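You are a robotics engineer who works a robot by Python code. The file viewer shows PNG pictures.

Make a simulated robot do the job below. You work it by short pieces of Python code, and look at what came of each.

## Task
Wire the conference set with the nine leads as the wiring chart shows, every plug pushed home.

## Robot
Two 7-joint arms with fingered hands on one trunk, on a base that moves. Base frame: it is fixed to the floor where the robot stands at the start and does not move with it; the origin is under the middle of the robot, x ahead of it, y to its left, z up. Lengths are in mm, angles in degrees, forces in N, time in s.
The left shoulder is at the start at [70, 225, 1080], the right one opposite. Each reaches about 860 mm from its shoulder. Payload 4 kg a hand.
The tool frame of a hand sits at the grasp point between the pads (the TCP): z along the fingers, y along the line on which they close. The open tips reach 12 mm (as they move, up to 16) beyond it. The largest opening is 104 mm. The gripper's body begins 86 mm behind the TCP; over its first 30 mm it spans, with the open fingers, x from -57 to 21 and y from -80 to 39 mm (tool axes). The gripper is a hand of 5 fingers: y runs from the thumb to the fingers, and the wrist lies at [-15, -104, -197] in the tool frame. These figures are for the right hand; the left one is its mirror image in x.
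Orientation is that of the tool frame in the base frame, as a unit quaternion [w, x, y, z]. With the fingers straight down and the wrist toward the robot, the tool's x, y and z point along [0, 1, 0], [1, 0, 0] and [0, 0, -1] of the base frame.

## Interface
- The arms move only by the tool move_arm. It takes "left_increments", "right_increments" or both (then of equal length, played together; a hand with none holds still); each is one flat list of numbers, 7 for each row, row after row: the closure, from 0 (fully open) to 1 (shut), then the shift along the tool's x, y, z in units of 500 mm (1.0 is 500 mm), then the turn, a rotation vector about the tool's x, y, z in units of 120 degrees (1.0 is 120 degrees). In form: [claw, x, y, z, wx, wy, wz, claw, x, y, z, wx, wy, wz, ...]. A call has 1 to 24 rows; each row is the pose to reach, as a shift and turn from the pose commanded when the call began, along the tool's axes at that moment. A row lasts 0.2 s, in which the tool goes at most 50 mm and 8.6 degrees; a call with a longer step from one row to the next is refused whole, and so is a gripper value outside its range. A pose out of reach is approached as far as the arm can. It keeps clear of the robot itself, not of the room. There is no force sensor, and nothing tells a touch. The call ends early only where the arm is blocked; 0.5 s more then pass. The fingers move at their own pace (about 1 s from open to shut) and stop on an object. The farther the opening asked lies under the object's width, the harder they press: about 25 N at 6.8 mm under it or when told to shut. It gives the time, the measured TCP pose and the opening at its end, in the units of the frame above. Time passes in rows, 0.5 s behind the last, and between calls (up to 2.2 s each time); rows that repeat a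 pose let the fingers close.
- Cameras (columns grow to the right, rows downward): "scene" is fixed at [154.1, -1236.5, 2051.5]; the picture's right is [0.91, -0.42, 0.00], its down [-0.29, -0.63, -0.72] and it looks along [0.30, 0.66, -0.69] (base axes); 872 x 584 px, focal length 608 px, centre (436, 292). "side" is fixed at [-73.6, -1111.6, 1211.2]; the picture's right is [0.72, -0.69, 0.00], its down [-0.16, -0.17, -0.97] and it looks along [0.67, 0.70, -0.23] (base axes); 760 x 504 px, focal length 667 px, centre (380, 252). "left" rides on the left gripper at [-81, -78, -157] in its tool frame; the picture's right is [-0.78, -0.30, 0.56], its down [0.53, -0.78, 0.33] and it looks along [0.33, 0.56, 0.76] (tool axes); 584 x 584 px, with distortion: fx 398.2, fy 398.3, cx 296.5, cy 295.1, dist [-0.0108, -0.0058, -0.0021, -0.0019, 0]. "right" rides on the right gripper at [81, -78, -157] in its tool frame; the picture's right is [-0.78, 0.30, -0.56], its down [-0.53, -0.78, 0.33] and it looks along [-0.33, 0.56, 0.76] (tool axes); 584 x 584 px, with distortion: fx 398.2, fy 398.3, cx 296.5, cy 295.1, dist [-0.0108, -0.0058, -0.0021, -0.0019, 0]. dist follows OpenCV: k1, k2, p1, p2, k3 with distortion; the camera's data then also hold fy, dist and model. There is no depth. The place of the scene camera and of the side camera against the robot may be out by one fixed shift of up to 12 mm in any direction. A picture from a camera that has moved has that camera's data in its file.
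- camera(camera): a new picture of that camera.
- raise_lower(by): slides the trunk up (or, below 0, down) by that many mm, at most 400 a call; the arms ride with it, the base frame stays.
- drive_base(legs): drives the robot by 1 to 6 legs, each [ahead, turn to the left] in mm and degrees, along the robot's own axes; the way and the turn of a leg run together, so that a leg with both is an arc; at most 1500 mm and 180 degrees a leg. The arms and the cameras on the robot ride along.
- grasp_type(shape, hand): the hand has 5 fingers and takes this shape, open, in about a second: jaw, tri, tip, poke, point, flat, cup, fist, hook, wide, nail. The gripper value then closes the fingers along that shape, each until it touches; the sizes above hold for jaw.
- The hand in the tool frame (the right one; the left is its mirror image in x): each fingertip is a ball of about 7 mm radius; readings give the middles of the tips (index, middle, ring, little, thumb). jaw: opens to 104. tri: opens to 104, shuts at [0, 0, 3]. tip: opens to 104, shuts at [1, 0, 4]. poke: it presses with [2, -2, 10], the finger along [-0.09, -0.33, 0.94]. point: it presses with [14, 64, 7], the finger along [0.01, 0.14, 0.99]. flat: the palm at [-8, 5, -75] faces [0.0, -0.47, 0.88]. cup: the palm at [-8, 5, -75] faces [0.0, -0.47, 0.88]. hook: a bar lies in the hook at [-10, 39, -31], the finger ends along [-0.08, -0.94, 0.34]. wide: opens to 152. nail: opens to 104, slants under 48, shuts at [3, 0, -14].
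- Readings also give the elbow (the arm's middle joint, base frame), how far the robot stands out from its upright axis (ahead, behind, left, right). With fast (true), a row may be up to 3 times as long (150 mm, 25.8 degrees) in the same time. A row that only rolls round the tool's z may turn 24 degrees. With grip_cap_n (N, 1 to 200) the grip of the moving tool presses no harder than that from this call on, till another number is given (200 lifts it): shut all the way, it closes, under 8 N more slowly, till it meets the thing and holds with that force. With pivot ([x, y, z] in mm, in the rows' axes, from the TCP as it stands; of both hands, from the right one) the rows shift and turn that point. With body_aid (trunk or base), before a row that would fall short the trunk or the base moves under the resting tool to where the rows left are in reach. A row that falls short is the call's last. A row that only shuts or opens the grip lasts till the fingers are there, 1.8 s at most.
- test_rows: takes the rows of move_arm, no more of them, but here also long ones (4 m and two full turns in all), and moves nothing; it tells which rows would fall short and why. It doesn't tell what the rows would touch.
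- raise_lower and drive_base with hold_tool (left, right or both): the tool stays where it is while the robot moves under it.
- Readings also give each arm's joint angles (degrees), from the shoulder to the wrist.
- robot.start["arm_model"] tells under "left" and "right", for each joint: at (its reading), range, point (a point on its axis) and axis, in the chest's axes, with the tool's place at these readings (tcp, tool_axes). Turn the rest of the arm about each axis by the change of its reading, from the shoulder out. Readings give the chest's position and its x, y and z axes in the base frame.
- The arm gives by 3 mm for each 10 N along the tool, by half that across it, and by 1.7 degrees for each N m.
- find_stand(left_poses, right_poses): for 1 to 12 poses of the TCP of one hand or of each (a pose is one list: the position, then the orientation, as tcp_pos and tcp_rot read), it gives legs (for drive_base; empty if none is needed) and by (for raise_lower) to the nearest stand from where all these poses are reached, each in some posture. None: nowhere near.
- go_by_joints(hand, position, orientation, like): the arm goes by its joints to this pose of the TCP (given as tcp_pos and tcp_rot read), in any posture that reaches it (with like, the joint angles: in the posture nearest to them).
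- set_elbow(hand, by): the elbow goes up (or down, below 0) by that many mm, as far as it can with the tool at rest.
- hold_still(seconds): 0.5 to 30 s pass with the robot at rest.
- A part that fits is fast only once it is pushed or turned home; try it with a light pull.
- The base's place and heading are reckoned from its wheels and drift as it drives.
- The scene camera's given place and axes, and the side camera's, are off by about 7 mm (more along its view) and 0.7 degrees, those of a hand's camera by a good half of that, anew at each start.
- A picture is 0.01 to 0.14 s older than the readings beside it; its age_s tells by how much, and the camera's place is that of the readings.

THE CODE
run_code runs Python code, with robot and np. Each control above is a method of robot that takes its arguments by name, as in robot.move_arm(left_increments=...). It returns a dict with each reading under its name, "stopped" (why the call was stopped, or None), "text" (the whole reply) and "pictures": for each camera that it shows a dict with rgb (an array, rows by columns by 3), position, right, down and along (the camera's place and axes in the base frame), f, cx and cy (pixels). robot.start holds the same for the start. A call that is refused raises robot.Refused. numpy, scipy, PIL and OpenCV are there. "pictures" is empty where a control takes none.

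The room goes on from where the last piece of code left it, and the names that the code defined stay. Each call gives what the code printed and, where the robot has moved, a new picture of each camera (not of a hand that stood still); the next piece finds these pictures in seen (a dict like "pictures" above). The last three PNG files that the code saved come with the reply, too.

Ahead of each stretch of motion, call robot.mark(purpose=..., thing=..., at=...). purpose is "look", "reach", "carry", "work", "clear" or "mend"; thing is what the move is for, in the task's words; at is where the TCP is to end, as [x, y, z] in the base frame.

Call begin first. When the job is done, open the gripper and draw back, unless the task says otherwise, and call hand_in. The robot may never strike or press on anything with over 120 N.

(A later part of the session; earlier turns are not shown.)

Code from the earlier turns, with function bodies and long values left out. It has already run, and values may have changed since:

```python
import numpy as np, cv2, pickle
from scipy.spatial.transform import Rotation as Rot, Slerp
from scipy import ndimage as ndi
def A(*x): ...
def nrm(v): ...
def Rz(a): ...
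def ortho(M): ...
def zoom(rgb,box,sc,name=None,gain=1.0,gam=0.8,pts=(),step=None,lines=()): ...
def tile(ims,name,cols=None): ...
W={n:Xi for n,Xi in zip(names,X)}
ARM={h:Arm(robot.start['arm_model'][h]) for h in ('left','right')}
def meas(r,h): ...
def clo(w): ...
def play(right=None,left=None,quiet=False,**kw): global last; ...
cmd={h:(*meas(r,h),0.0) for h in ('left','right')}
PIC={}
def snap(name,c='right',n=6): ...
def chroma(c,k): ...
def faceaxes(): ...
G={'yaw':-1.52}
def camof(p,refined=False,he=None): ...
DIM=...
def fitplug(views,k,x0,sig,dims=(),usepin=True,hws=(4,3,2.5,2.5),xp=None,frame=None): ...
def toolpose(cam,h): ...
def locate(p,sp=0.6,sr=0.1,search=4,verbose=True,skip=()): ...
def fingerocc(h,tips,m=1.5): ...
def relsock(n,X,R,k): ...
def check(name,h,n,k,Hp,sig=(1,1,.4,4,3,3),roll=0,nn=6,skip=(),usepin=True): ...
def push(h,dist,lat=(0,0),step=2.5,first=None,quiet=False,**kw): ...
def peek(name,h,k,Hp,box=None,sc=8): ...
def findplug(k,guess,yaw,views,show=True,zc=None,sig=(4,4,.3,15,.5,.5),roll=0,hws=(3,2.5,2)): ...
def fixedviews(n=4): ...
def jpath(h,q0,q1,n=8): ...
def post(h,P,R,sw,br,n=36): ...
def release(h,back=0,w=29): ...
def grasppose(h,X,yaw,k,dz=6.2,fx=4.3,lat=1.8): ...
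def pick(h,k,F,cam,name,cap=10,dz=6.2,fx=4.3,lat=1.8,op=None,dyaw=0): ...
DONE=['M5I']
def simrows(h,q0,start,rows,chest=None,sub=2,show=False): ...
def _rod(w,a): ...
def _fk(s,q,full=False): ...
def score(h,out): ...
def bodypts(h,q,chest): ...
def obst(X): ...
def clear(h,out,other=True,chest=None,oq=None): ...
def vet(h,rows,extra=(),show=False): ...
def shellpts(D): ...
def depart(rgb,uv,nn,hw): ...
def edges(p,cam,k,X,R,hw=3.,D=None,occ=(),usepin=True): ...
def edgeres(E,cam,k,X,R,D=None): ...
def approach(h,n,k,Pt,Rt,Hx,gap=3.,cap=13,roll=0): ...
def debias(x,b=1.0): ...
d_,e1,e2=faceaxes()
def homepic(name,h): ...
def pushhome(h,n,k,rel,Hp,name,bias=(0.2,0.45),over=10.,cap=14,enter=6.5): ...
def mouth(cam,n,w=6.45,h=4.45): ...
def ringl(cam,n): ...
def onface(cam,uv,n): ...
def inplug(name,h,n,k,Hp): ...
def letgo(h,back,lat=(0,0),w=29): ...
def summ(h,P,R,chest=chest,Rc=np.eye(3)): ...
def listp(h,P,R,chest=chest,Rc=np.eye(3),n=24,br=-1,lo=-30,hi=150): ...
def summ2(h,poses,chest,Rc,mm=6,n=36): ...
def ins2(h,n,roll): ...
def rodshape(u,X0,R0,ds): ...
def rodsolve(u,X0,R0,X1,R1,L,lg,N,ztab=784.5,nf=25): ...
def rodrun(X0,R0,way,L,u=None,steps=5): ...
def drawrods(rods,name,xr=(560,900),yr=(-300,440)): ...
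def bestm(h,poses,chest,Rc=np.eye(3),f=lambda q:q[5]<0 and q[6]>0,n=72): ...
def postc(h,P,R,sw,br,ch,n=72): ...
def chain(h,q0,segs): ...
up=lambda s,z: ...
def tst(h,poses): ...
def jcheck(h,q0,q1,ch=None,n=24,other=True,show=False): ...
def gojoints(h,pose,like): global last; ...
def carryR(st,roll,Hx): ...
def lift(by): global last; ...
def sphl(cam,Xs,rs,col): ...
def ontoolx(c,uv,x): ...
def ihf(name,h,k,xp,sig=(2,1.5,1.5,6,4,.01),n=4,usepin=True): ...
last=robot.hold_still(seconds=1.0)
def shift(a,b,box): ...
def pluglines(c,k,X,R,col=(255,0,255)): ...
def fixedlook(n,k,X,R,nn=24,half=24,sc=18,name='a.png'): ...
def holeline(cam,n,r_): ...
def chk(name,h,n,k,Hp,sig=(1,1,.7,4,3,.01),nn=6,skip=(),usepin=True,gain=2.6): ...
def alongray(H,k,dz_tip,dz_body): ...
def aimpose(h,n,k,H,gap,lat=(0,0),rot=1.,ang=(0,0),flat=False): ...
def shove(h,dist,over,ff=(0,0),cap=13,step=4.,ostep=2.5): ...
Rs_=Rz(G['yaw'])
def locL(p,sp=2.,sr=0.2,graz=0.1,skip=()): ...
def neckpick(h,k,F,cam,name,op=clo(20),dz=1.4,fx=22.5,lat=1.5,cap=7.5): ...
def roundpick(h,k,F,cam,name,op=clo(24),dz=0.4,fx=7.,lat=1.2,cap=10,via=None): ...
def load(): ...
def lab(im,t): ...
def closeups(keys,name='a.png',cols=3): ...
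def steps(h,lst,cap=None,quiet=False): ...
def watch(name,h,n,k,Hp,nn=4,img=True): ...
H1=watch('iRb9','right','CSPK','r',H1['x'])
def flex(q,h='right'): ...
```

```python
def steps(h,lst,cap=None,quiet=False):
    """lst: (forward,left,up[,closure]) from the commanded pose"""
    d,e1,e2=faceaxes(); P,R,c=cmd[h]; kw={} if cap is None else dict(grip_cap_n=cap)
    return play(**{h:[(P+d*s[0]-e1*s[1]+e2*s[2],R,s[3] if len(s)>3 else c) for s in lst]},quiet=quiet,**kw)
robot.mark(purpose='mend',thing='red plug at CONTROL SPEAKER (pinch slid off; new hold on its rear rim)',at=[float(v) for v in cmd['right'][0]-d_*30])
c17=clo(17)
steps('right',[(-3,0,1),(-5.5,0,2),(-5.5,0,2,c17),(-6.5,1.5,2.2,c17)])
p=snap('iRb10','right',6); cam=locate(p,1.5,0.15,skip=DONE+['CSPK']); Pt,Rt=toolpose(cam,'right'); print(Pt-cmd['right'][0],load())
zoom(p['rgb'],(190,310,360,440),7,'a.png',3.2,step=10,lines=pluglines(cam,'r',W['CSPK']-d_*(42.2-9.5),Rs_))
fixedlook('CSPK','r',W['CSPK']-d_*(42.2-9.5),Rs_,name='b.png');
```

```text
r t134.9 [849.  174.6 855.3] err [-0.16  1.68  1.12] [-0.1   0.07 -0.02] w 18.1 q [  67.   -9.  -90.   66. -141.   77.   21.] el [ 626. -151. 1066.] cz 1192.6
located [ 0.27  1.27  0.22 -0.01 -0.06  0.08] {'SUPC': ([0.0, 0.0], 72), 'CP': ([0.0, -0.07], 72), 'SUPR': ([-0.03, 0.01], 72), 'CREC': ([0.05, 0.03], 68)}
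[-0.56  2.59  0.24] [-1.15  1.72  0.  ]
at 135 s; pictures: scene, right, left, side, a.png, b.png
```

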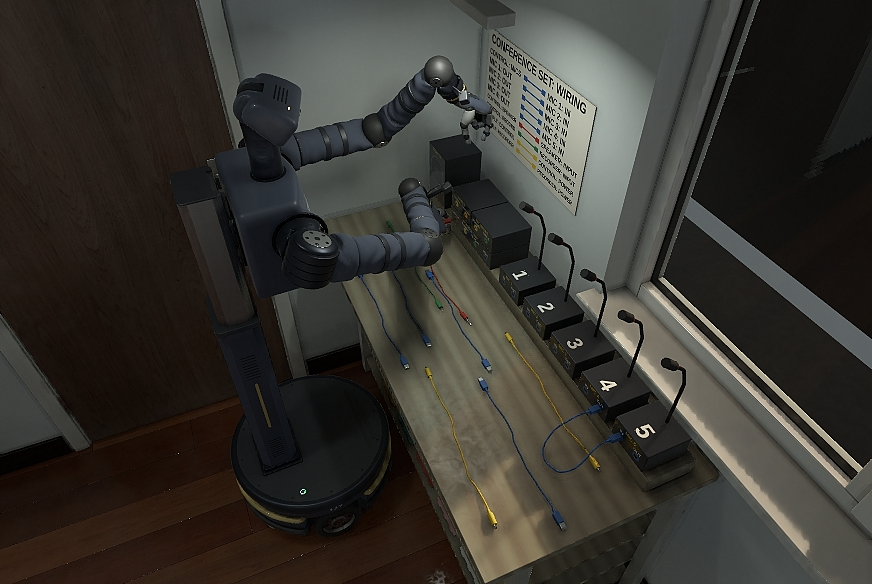

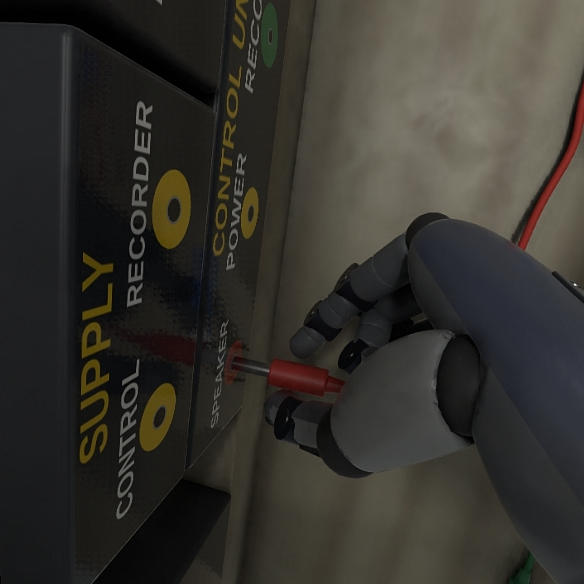

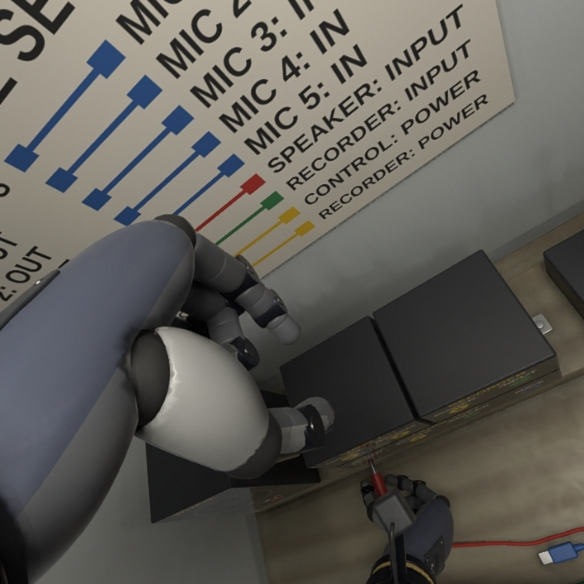

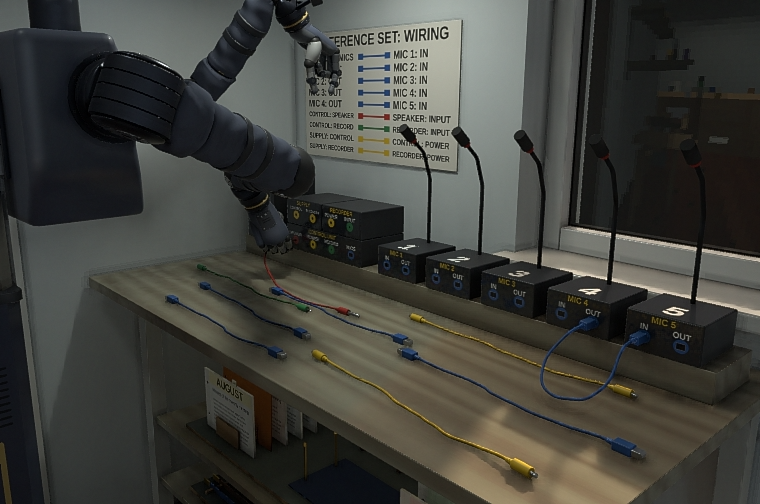

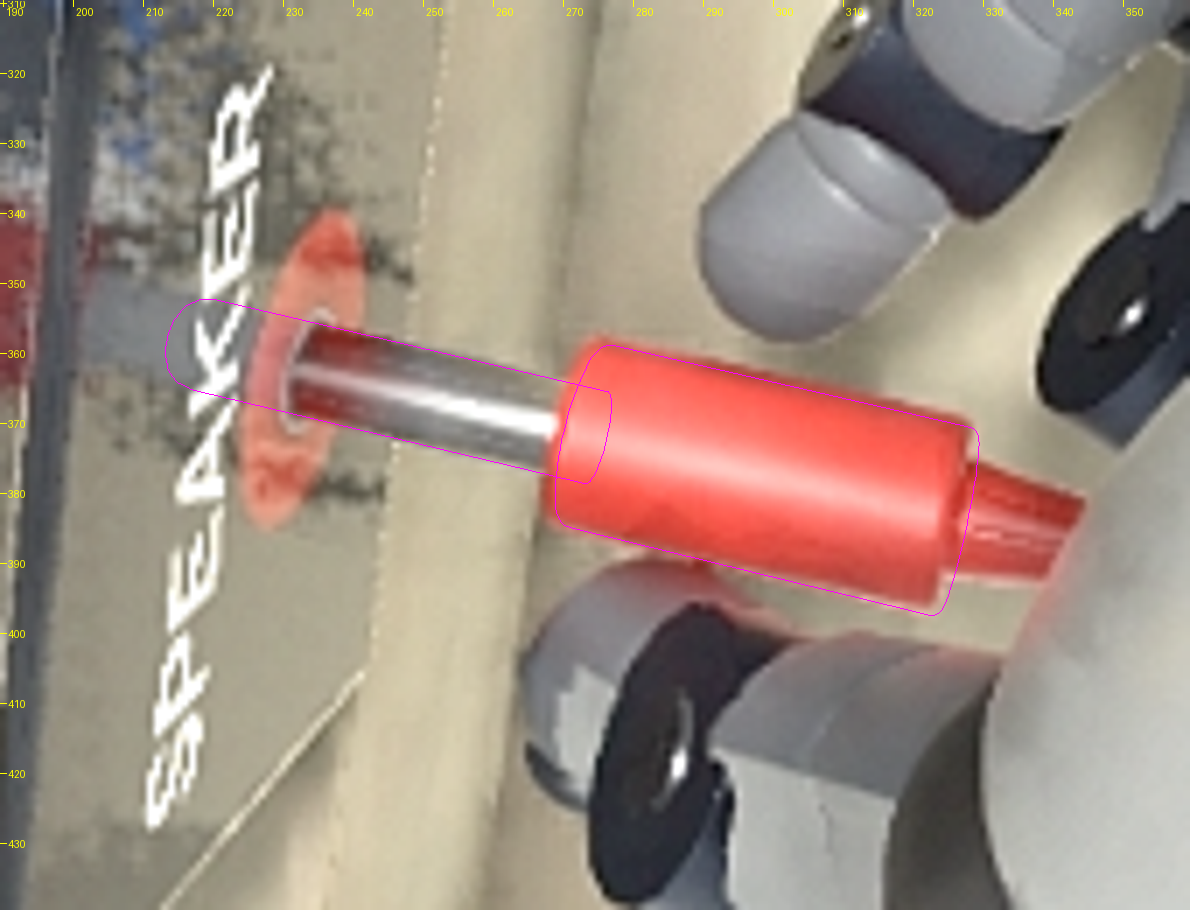

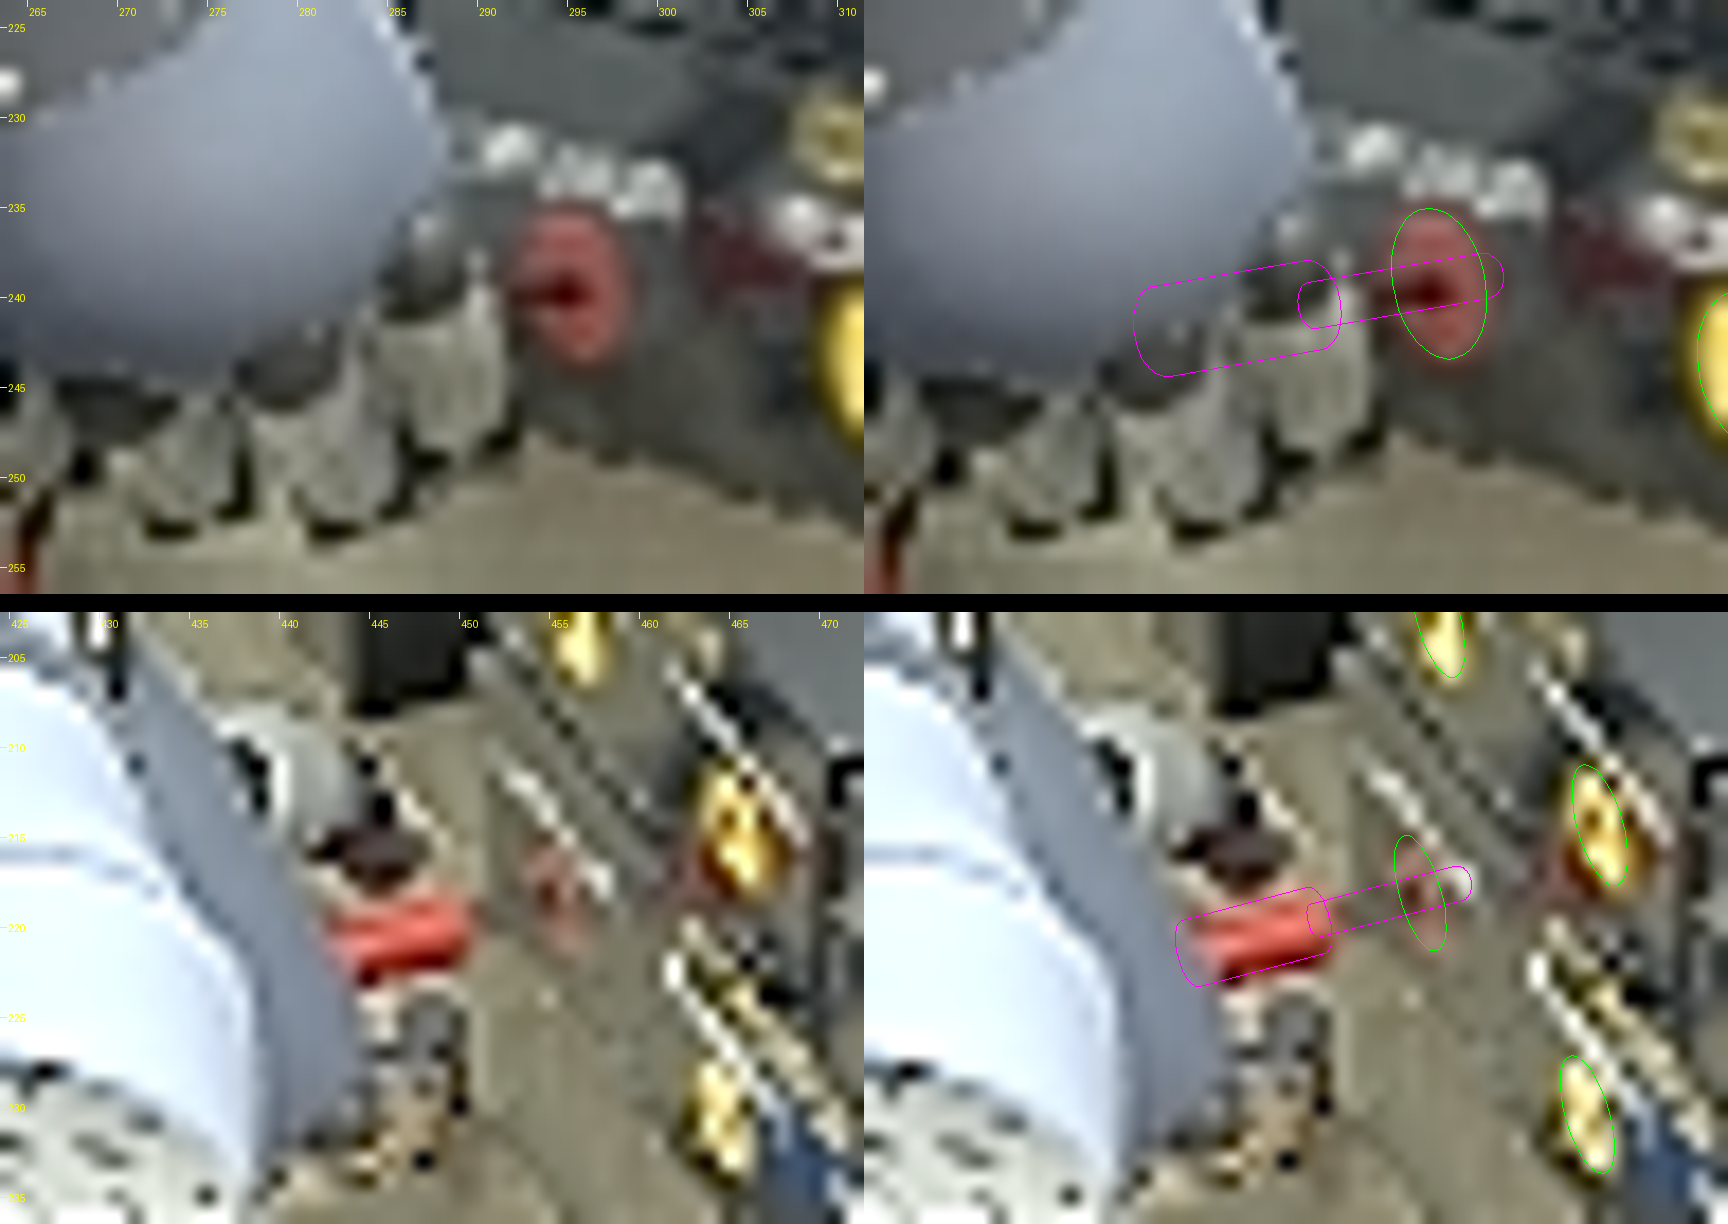

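```python
def pinchrel(h,n,Pt,Rt,tips=None):
    t=np.array(last[h+'_fingertips'] if tips is None else tips); M=Pt+Rt@((t[0]+t[-1])/2); return Rz(G['yaw']).T@(M-W[n])
nomtips=[[1,9,4.2],[0.8,-10,2.8]]
m=pinchrel('right','CSPK',Pt,Rt,nomtips); print(m,pinchrel('right','CSPK',Pt,Rt))
tgt=A(-44.7-8.3,0.3,-0.3); dv=tgt-m; print(dv); c4=clo(4)
steps('right',[(dv[0]*.15,dv[1]*.3,dv[2]*.3),(dv[0]*.5,dv[1]*.7,dv[2]*.7),(dv[0]*.85,dv[1],dv[2]),(dv[0],dv[1],dv[2]),(dv[0],dv[1],dv[2]),(dv[0],dv[1],dv[2],c4)],cap=25)
def watch2(name,h,n,k,dep0,nn=4,show=True):
    """plug guided by the socket: fit its depth in the world frame"""
    p=snap(name,h,nn); cam=locate(p,1.5,0.15,search=4,skip=list(DONE)+[n],verbose=False); Pt,Rt=toolpose(cam,h); D=DIM[k]; occ=fingerocc(h,last[h+'_fingertips'])
    ch=chroma(p['rgb'],k); sc=[]; ds=np.arange(max(0,dep0-8),D['pl']+1.6,0.1); dd,e1,e2=faceaxes(); vd=nrm(W[n]-cam.C); sd=nrm(np.cross(dd,vd)); up_=np.cross(sd,dd); up_*=-np.sign(up_@vd)
    a=np.radians(np.arange(-60,61,6))[:,None]; rim=(np.sin(a)*sd+np.cos(a)*up_)*(D['w']-.2)
    for x in ds:
        Xf=W[n]-dd*(D['pl']-x); sc.append((ndi.map_coordinates(ch,cam.proj(Xf+rim-dd*.6)[:,::-1].T,order=1)-ndi.map_coordinates(ch,cam.proj(Xf+rim+dd*.6)[:,::-1].T,order=1)).mean())
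    dep=ds[int(np.argmax(sc))]; m=pinchrel(h,n,Pt,Rt)
    print('  depth %.1f (%.0f)'%(dep,max(sc)),'pinch',m,'true-cmd',Pt-cmd[h][0],'load',load(),'w',last[h+'_gripper_width'],last[h+'_fingertips'][0],last[h+'_fingertips'][4],list(p['rings']))
    g=200/np.percentile(p['rgb'][330:430,200:380],98); box=(170,315,350,435) if h=='right' else (243,315,423,435)
    im=zoom(p['rgb'],box,5,None,g,step=10); im2=zoom(p['rgb'],box,5,None,g,lines=pluglines(cam,k,W[n]-dd*(D['pl']+D['L']-dep),Rz(G['yaw'])))
    if show: tile([im,im2],'a.png')
    return dict(dep=dep,m=m,Pt=Pt,Rt=Rt,cam=cam,im=im)
S=watch2('iRb11','right','CSPK','r',10)
```

```text
[-28.15  -0.5   -1.9 ] [-28.8    0.12  -2.03]
[-24.85   0.8    1.6 ]
r t137.0 [824.  173.8 856.1] err [-0.34 -0.62  0.32] [-0.1   0.07 -0.02] w 3.1 q [  66.   -8.  -90.   72. -142.   80.   25.] el [ 624. -157. 1066.] cz 1192.6
  depth 9.9 (41) pinch [-52.34  -0.02  -0.5 ] true-cmd [-0.49  1.76  0.52] load [ 0.    0.57 -1.15] w 3.1 [1.2, 9.4, 5.1] [0.6, -10.4, 3.7] ['SUPC', 'CP', 'SUPR', 'CREC']
at 137 s; pictures: scene, right, side, a.png
```

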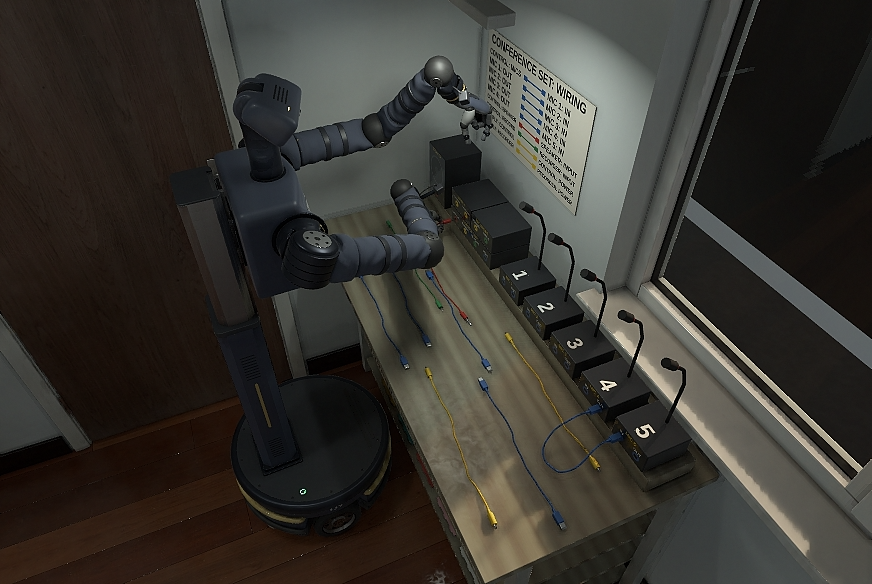

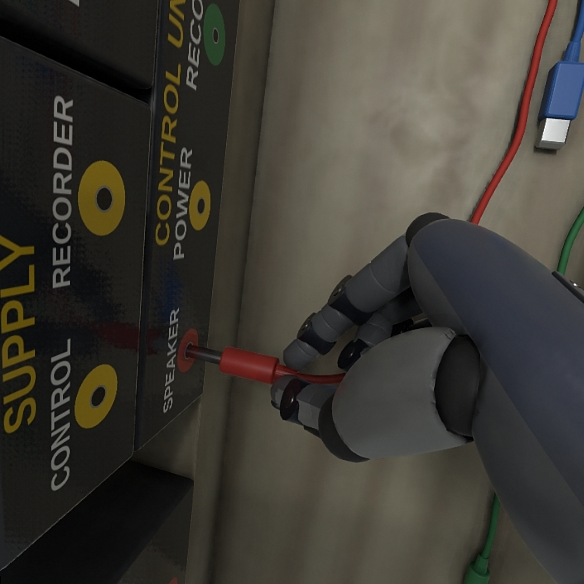

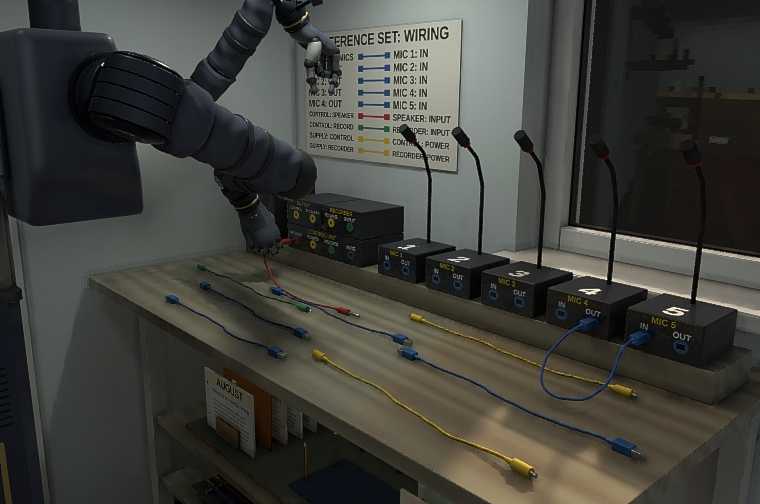

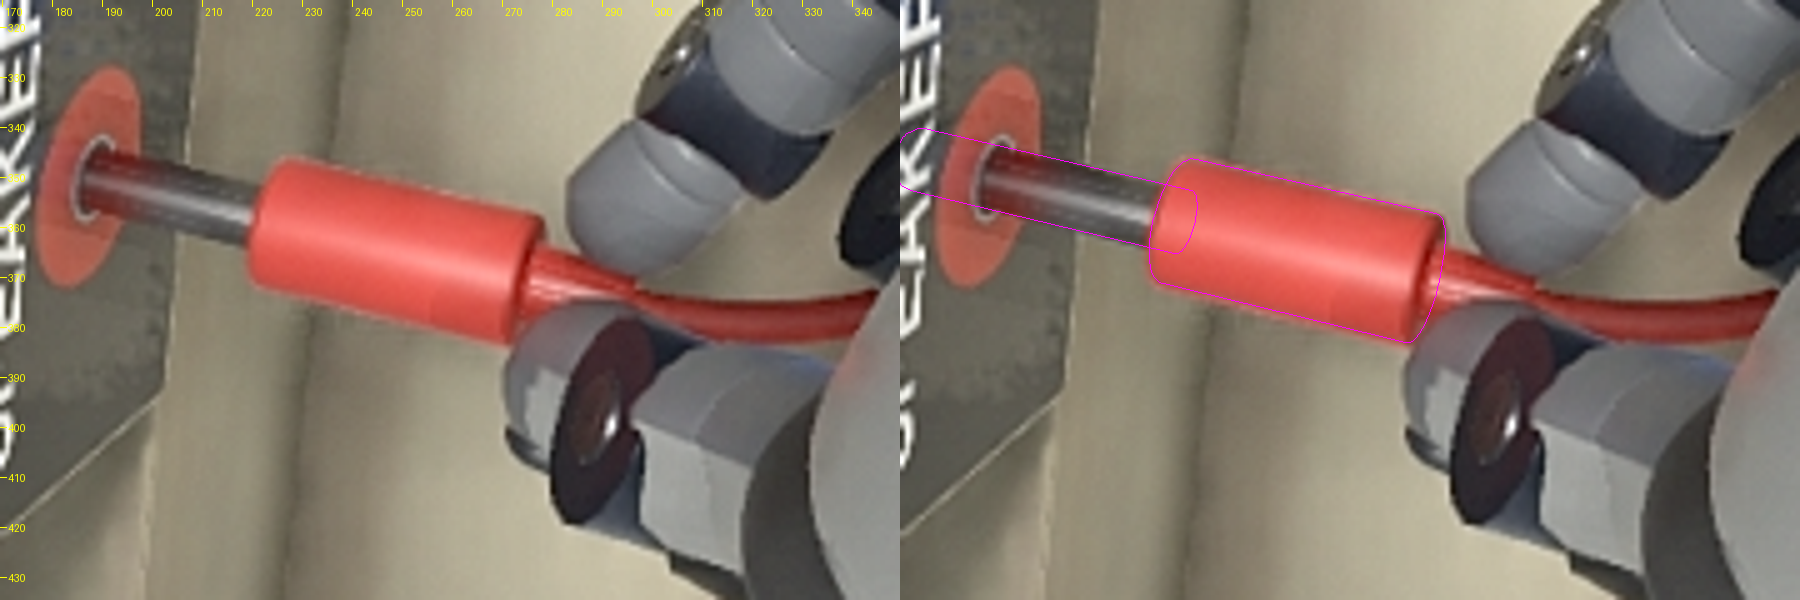

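```python
robot.mark(purpose='work',thing='red lead into CONTROL SPEAKER',at=[float(v) for v in cmd['right'][0]+d_*22])
steps('right',[(0,0,0,1.),(3,0,0,1.),(6,-.4,-.7,1.),(9,-.7,-1.4,1.),(11.5,-1.0,-2.0,1.)],cap=12)
S=watch2('iRb12','right','CSPK','r',10)
```

```text
r t138.3 [829.5 175.  855.8] err [-6.31  1.9   2.02] [-0.13  0.36  0.23] w 0.0 q [  67.   -8.  -90.   71. -142.   79.   24.] el [ 624. -157. 1066.] cz 1194.0
  depth 9.7 (39) pinch [-49.55   0.07  -0.53] true-cmd [-7.86  2.46  2.11] load [ 1.15 -9.17 -0.57] w 0.0 [1.4, 5.4, 3.9] [-1.9, -7.7, 3.5] ['SUPC', 'CP', 'SUPR', 'CREC']
at 138 s; pictures: scene, right, side, a.png
```

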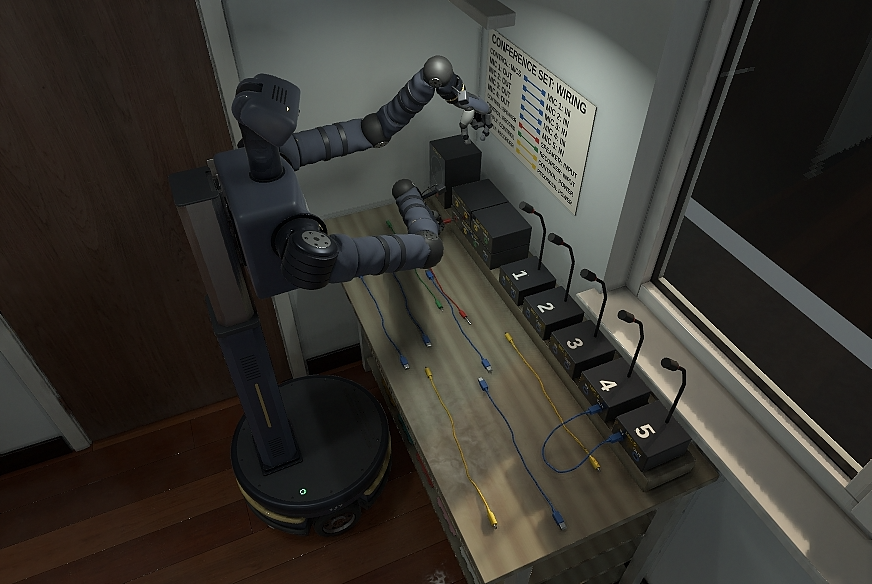

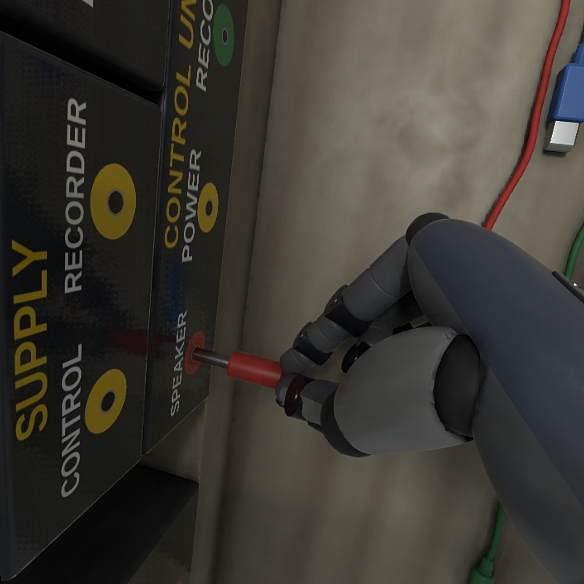

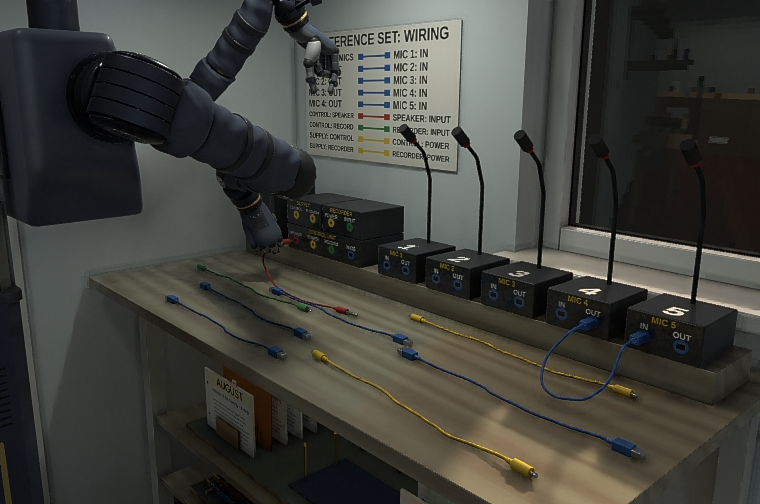

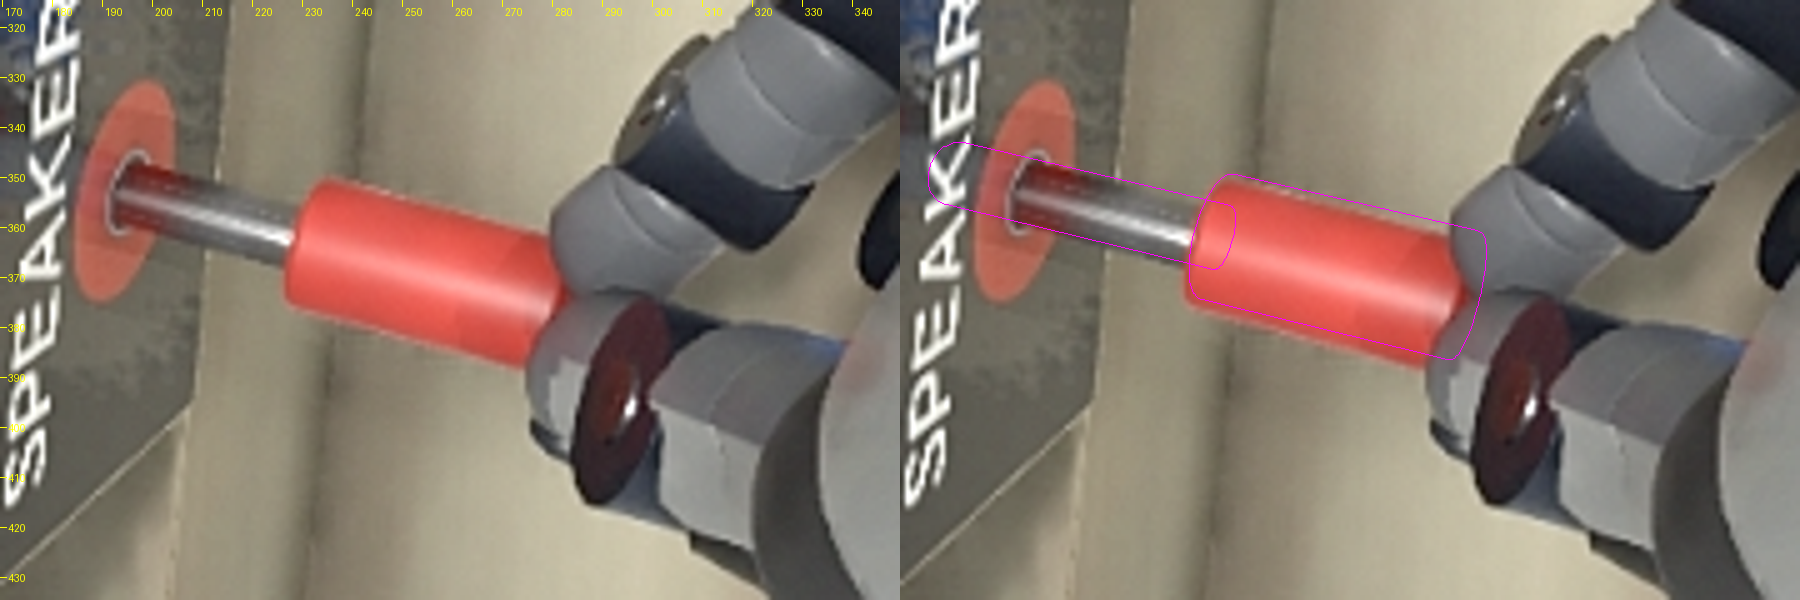

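```python
steps('right',[(2,-1.0,-.8),(4,-1.4,-1.3),(6,-1.7,-1.8)],cap=12)
S=watch2('iRb13','right','CSPK','r',10)
```

```text
r t139.4 [831.  174.  854.7] err [-10.76   2.77   2.72] [0.07 0.48 0.49] w 0.0 q [  66.   -8.  -90.   70. -141.   79.   23.] el [ 628. -155. 1064.] cz 1193.0
  depth 9.8 (43) pinch [-48.22  -0.79  -1.65] true-cmd [-12.48   3.42   2.78] load [  2.29 -17.76  -0.  ] w 0.0 [1.4, 5.4, 3.9] [-1.9, -7.7, 3.5] ['SUPC', 'CP', 'SUPR', 'CREC']
at 140 s; pictures: scene, side, a.png
```

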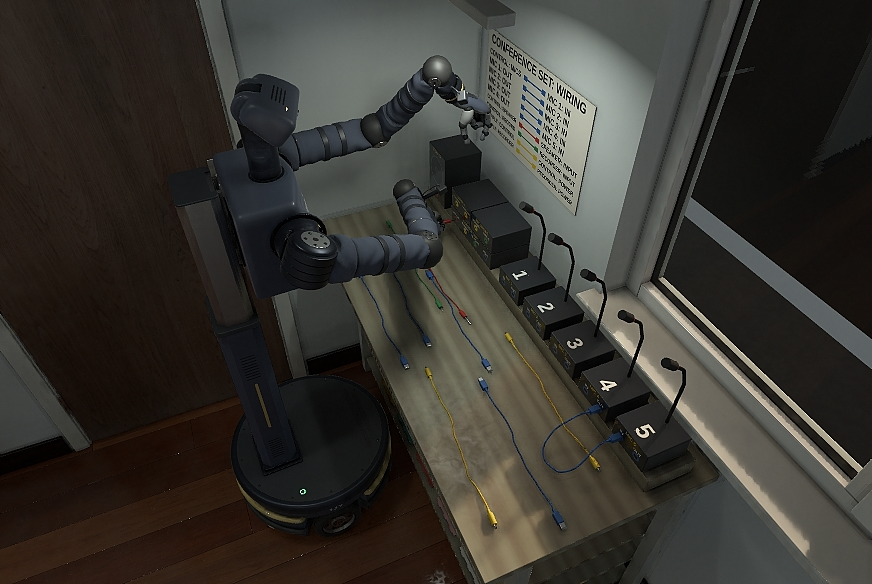

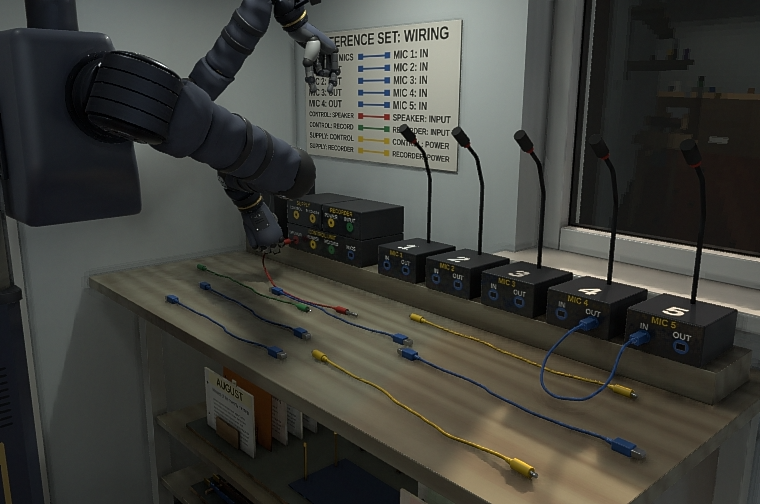

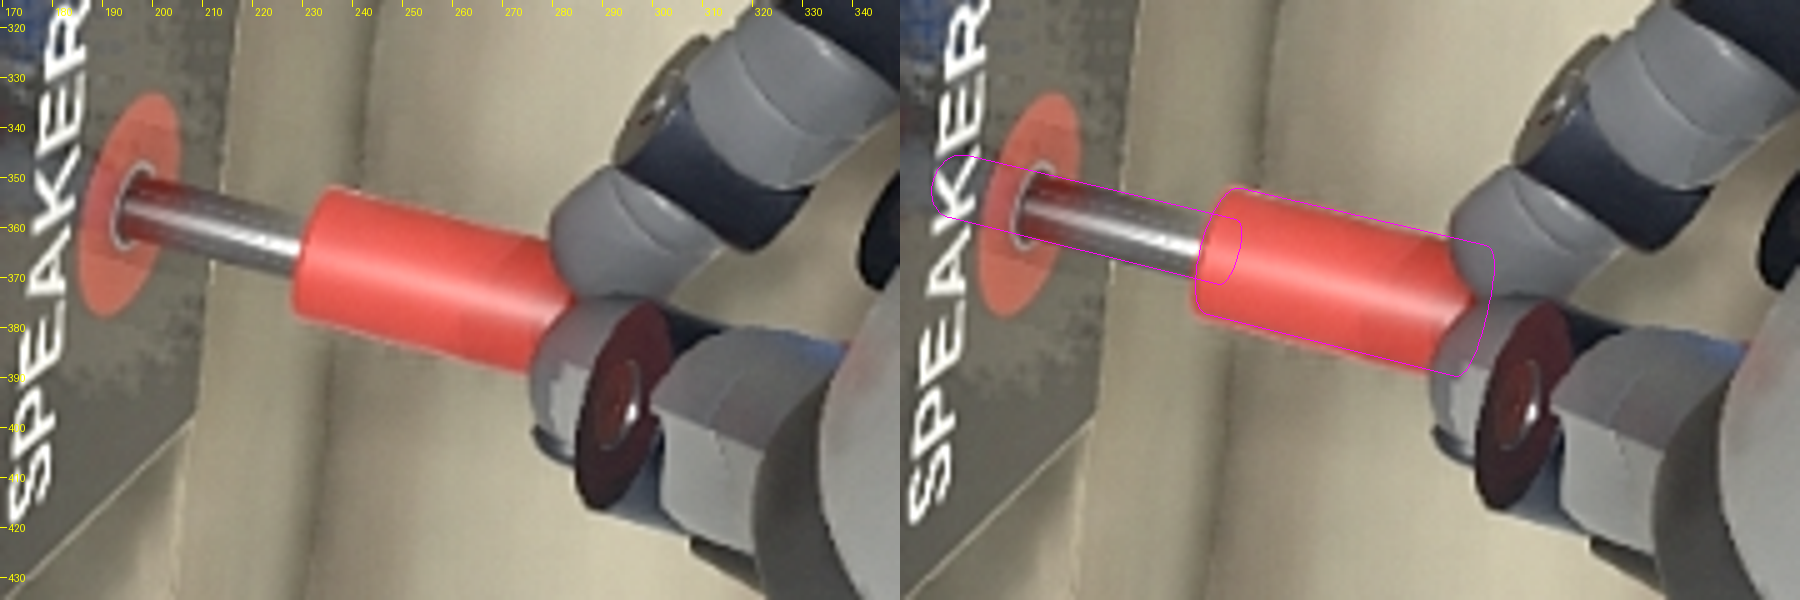

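```python
qs=fixedlook('CSPK','r',W['CSPK']-d_*(42.2-9.9),Rs_,name='b.png',nn=32)
pl=snap('iRb13L','left',24); cl=locL(pl,skip=DONE+['CSPK']); u=cl.proj(W['CSPK']-d_*25); box=(u[0]-32,u[1]-32,u[0]+32,u[1]+32)
tile([zoom(pl['rgb'],box,13,None,2.6,step=5),zoom(pl['rgb'],box,13,None,2.6,lines=pluglines(cl,'r',W['CSPK']-d_*(42.2-9.9),Rs_))],'a.png')
for k in ('iRb10','iRb11','iRb12','iRb13'):
    q=PIC[k]; c=camof(q,True); F=fitplug([(q,c,fingerocc('right',q['r']['right_fingertips']))],'r',np.r_[W['CSPK']-d_*32.3,G['yaw'],0,0],(3,3,.1,5,.1,.01),usepin=False,hws=(3,2.5,2.5)); print(k,relsock('CSPK',F['X'],F['R'],'r'),Rs_.T@(F['X']-W['CSPK']))
```

```text
located [ 0.17  0.5  -0.81  0.04  0.04 -0.04] {'SUPC': [-0.16, 0.07], 'CP': [0.05, -0.02], 'SUPR': [0.13, -0.12], 'CREC': [0.06, 0.09], 'RECP': [-0.09, 0.08], 'CMIC': [-0.06, -0.2], 'RECI': [0.07, 0.06]}
iRb10 (array([10.16,  0.21,  0.  ]), array([ 0.62,  0.  , -0.  ])) [-32.04  -0.25  -0.  ]
iRb11 (array([10.04,  0.18,  0.02]), array([-0.04,  0.  ,  0.  ])) [-32.16   0.21   0.01]
iRb12 (array([ 9.98, -0.03,  0.01]), array([-1.45,  0.  ,  0.  ])) [-32.21   1.04   0.01]
iRb13 (array([10.  ,  0.01,  0.01]), array([-0.6,  0. , -0. ])) [-32.2    0.44   0.01]
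at 140 s; pictures: b.png, a.png
```

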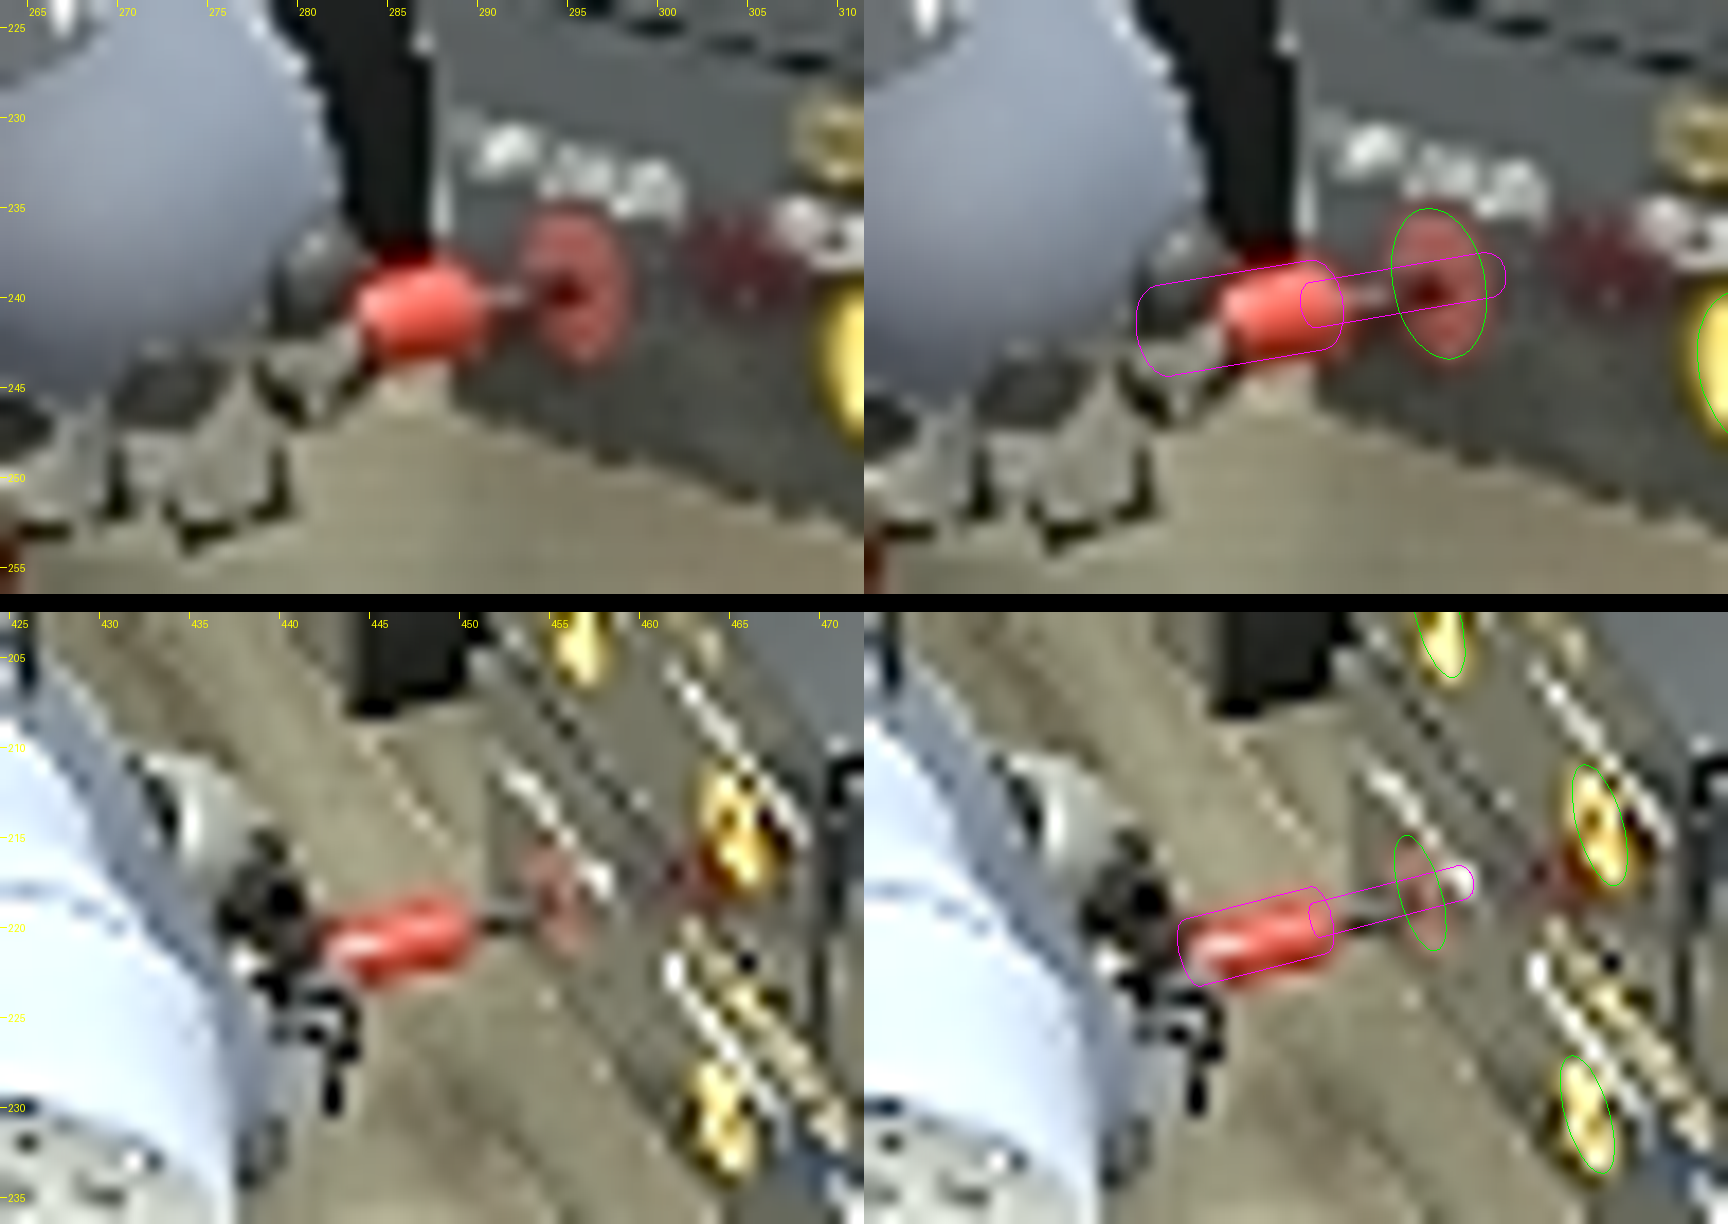

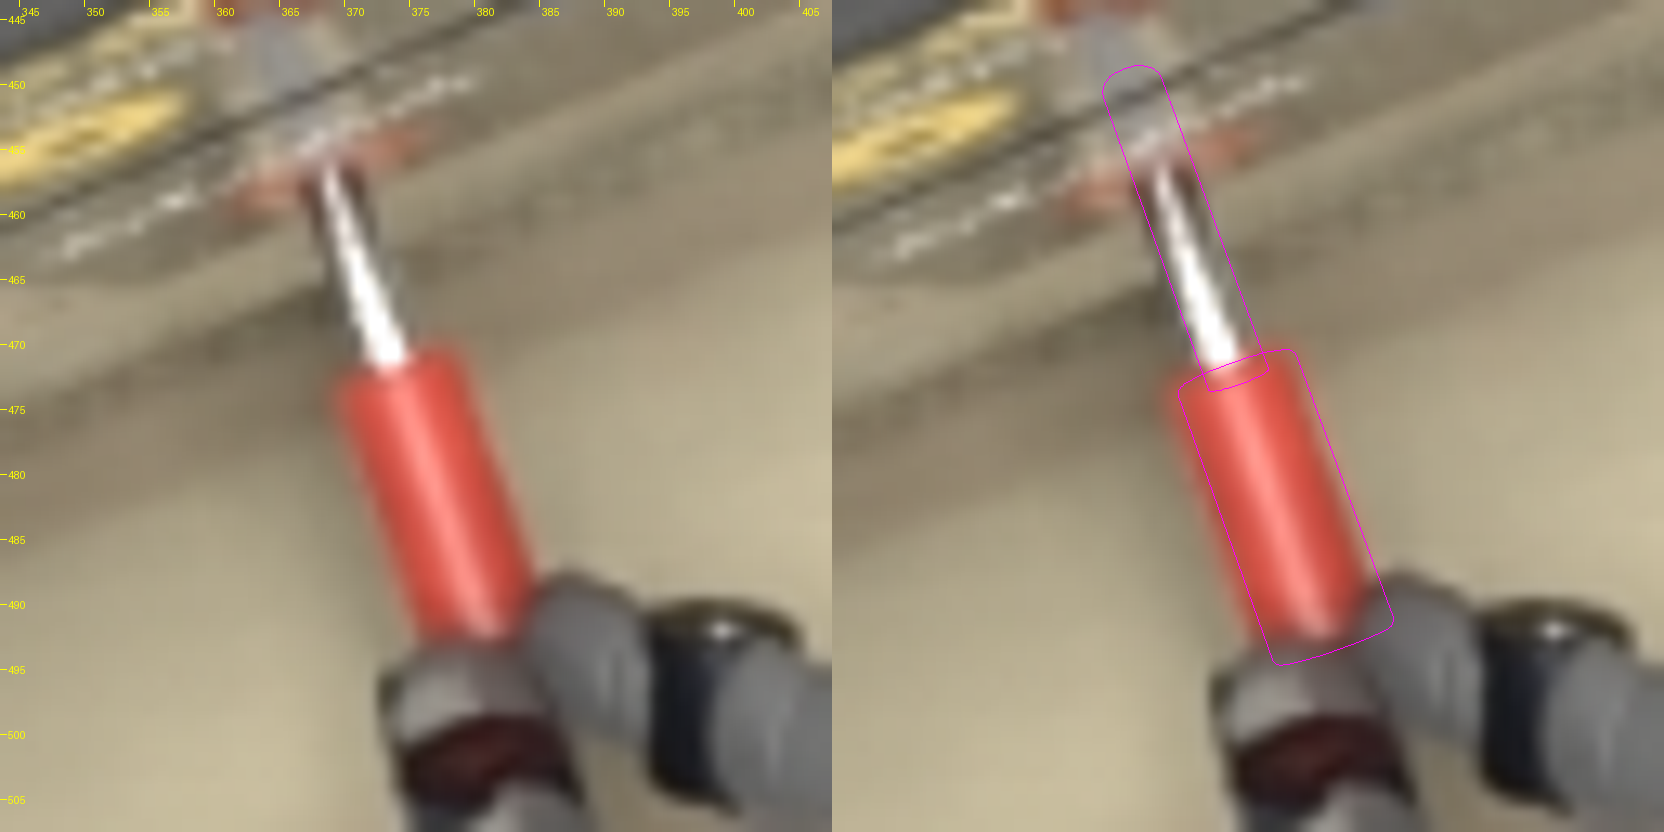

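```python
ims=[]
for key,n in (('n0right','M4O'),('n0right','M5I'),('r1','M5I'),('m1','M5I')):
    q=PIC[key]; c=locate(q,1.5,0.15,skip=DONE); occ=fingerocc('right',q['r']['right_fingertips'])
    try:
        F=fitplug([(q,c,occ)],'b',np.r_[W[n]-d_*13.5,G['yaw'],0,0],(3,3,.1,3,.1,.1),usepin=False,hws=(3,2.5,2.5)); print(key,n,relsock(n,F['X'],F['R'],'b'),F['sd'][:2])
    except Exception as e: print(key,n,e)
    u=c.proj(W[n]-d_*10); hw=int(26*c.f/np.linalg.norm(W[n]-c.C)); g=200/np.percentile(q['rgb'][max(0,int(u[1])-hw):int(u[1])+hw,max(0,int(u[0])-hw):int(u[0])+hw],97)
    ims.append(zoom(q['rgb'],(u[0]-hw,u[1]-hw,u[0]+hw,u[1]+hw),400/hw,None,g,lines=[(ringl(c,n),(0,255,0))]))
tile(ims,'a.png',2)
```

```text
located [-1.13 -0.7  -0.24 -0.    0.    0.01] {'M4I': ([-0.04, 0.01], 61)}
n0right M4O (array([12.11,  0.27,  0.01]), array([-0.4 ,  0.  ,  0.01])) [0.14 0.07]
located [-1.13 -0.7  -0.24 -0.    0.    0.01] {'M4I': ([-0.04, 0.01], 61)}
n0right M5I (array([11.84, -0.19, -0.02]), array([-1.85,  0.  , -0.  ])) [0.15 0.11]
located [0. 0. 0. 0. 0. 0.] {}
r1 M5I (array([12.01,  1.27,  0.01]), array([-2.12,  0.  ,  0.  ])) [0.11 0.07]
located [ 0.54 -0.35 -0.81 -0.05  0.02  0.02] {'M2O': ([-0.06, 0.03], 52), 'M3I': ([-0.01, 0.02], 68), 'M3O': ([0.02, -0.05], 65), 'M4I': ([-0.02, 0.03], 61), 'M5O': ([0.01, 0.02], 68)}
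m1 M5I (array([11.86,  0.06, -0.  ]), array([-1.84,  0.  ,  0.  ])) [0.32 0.15]
at 140 s; pictures: a.png
```

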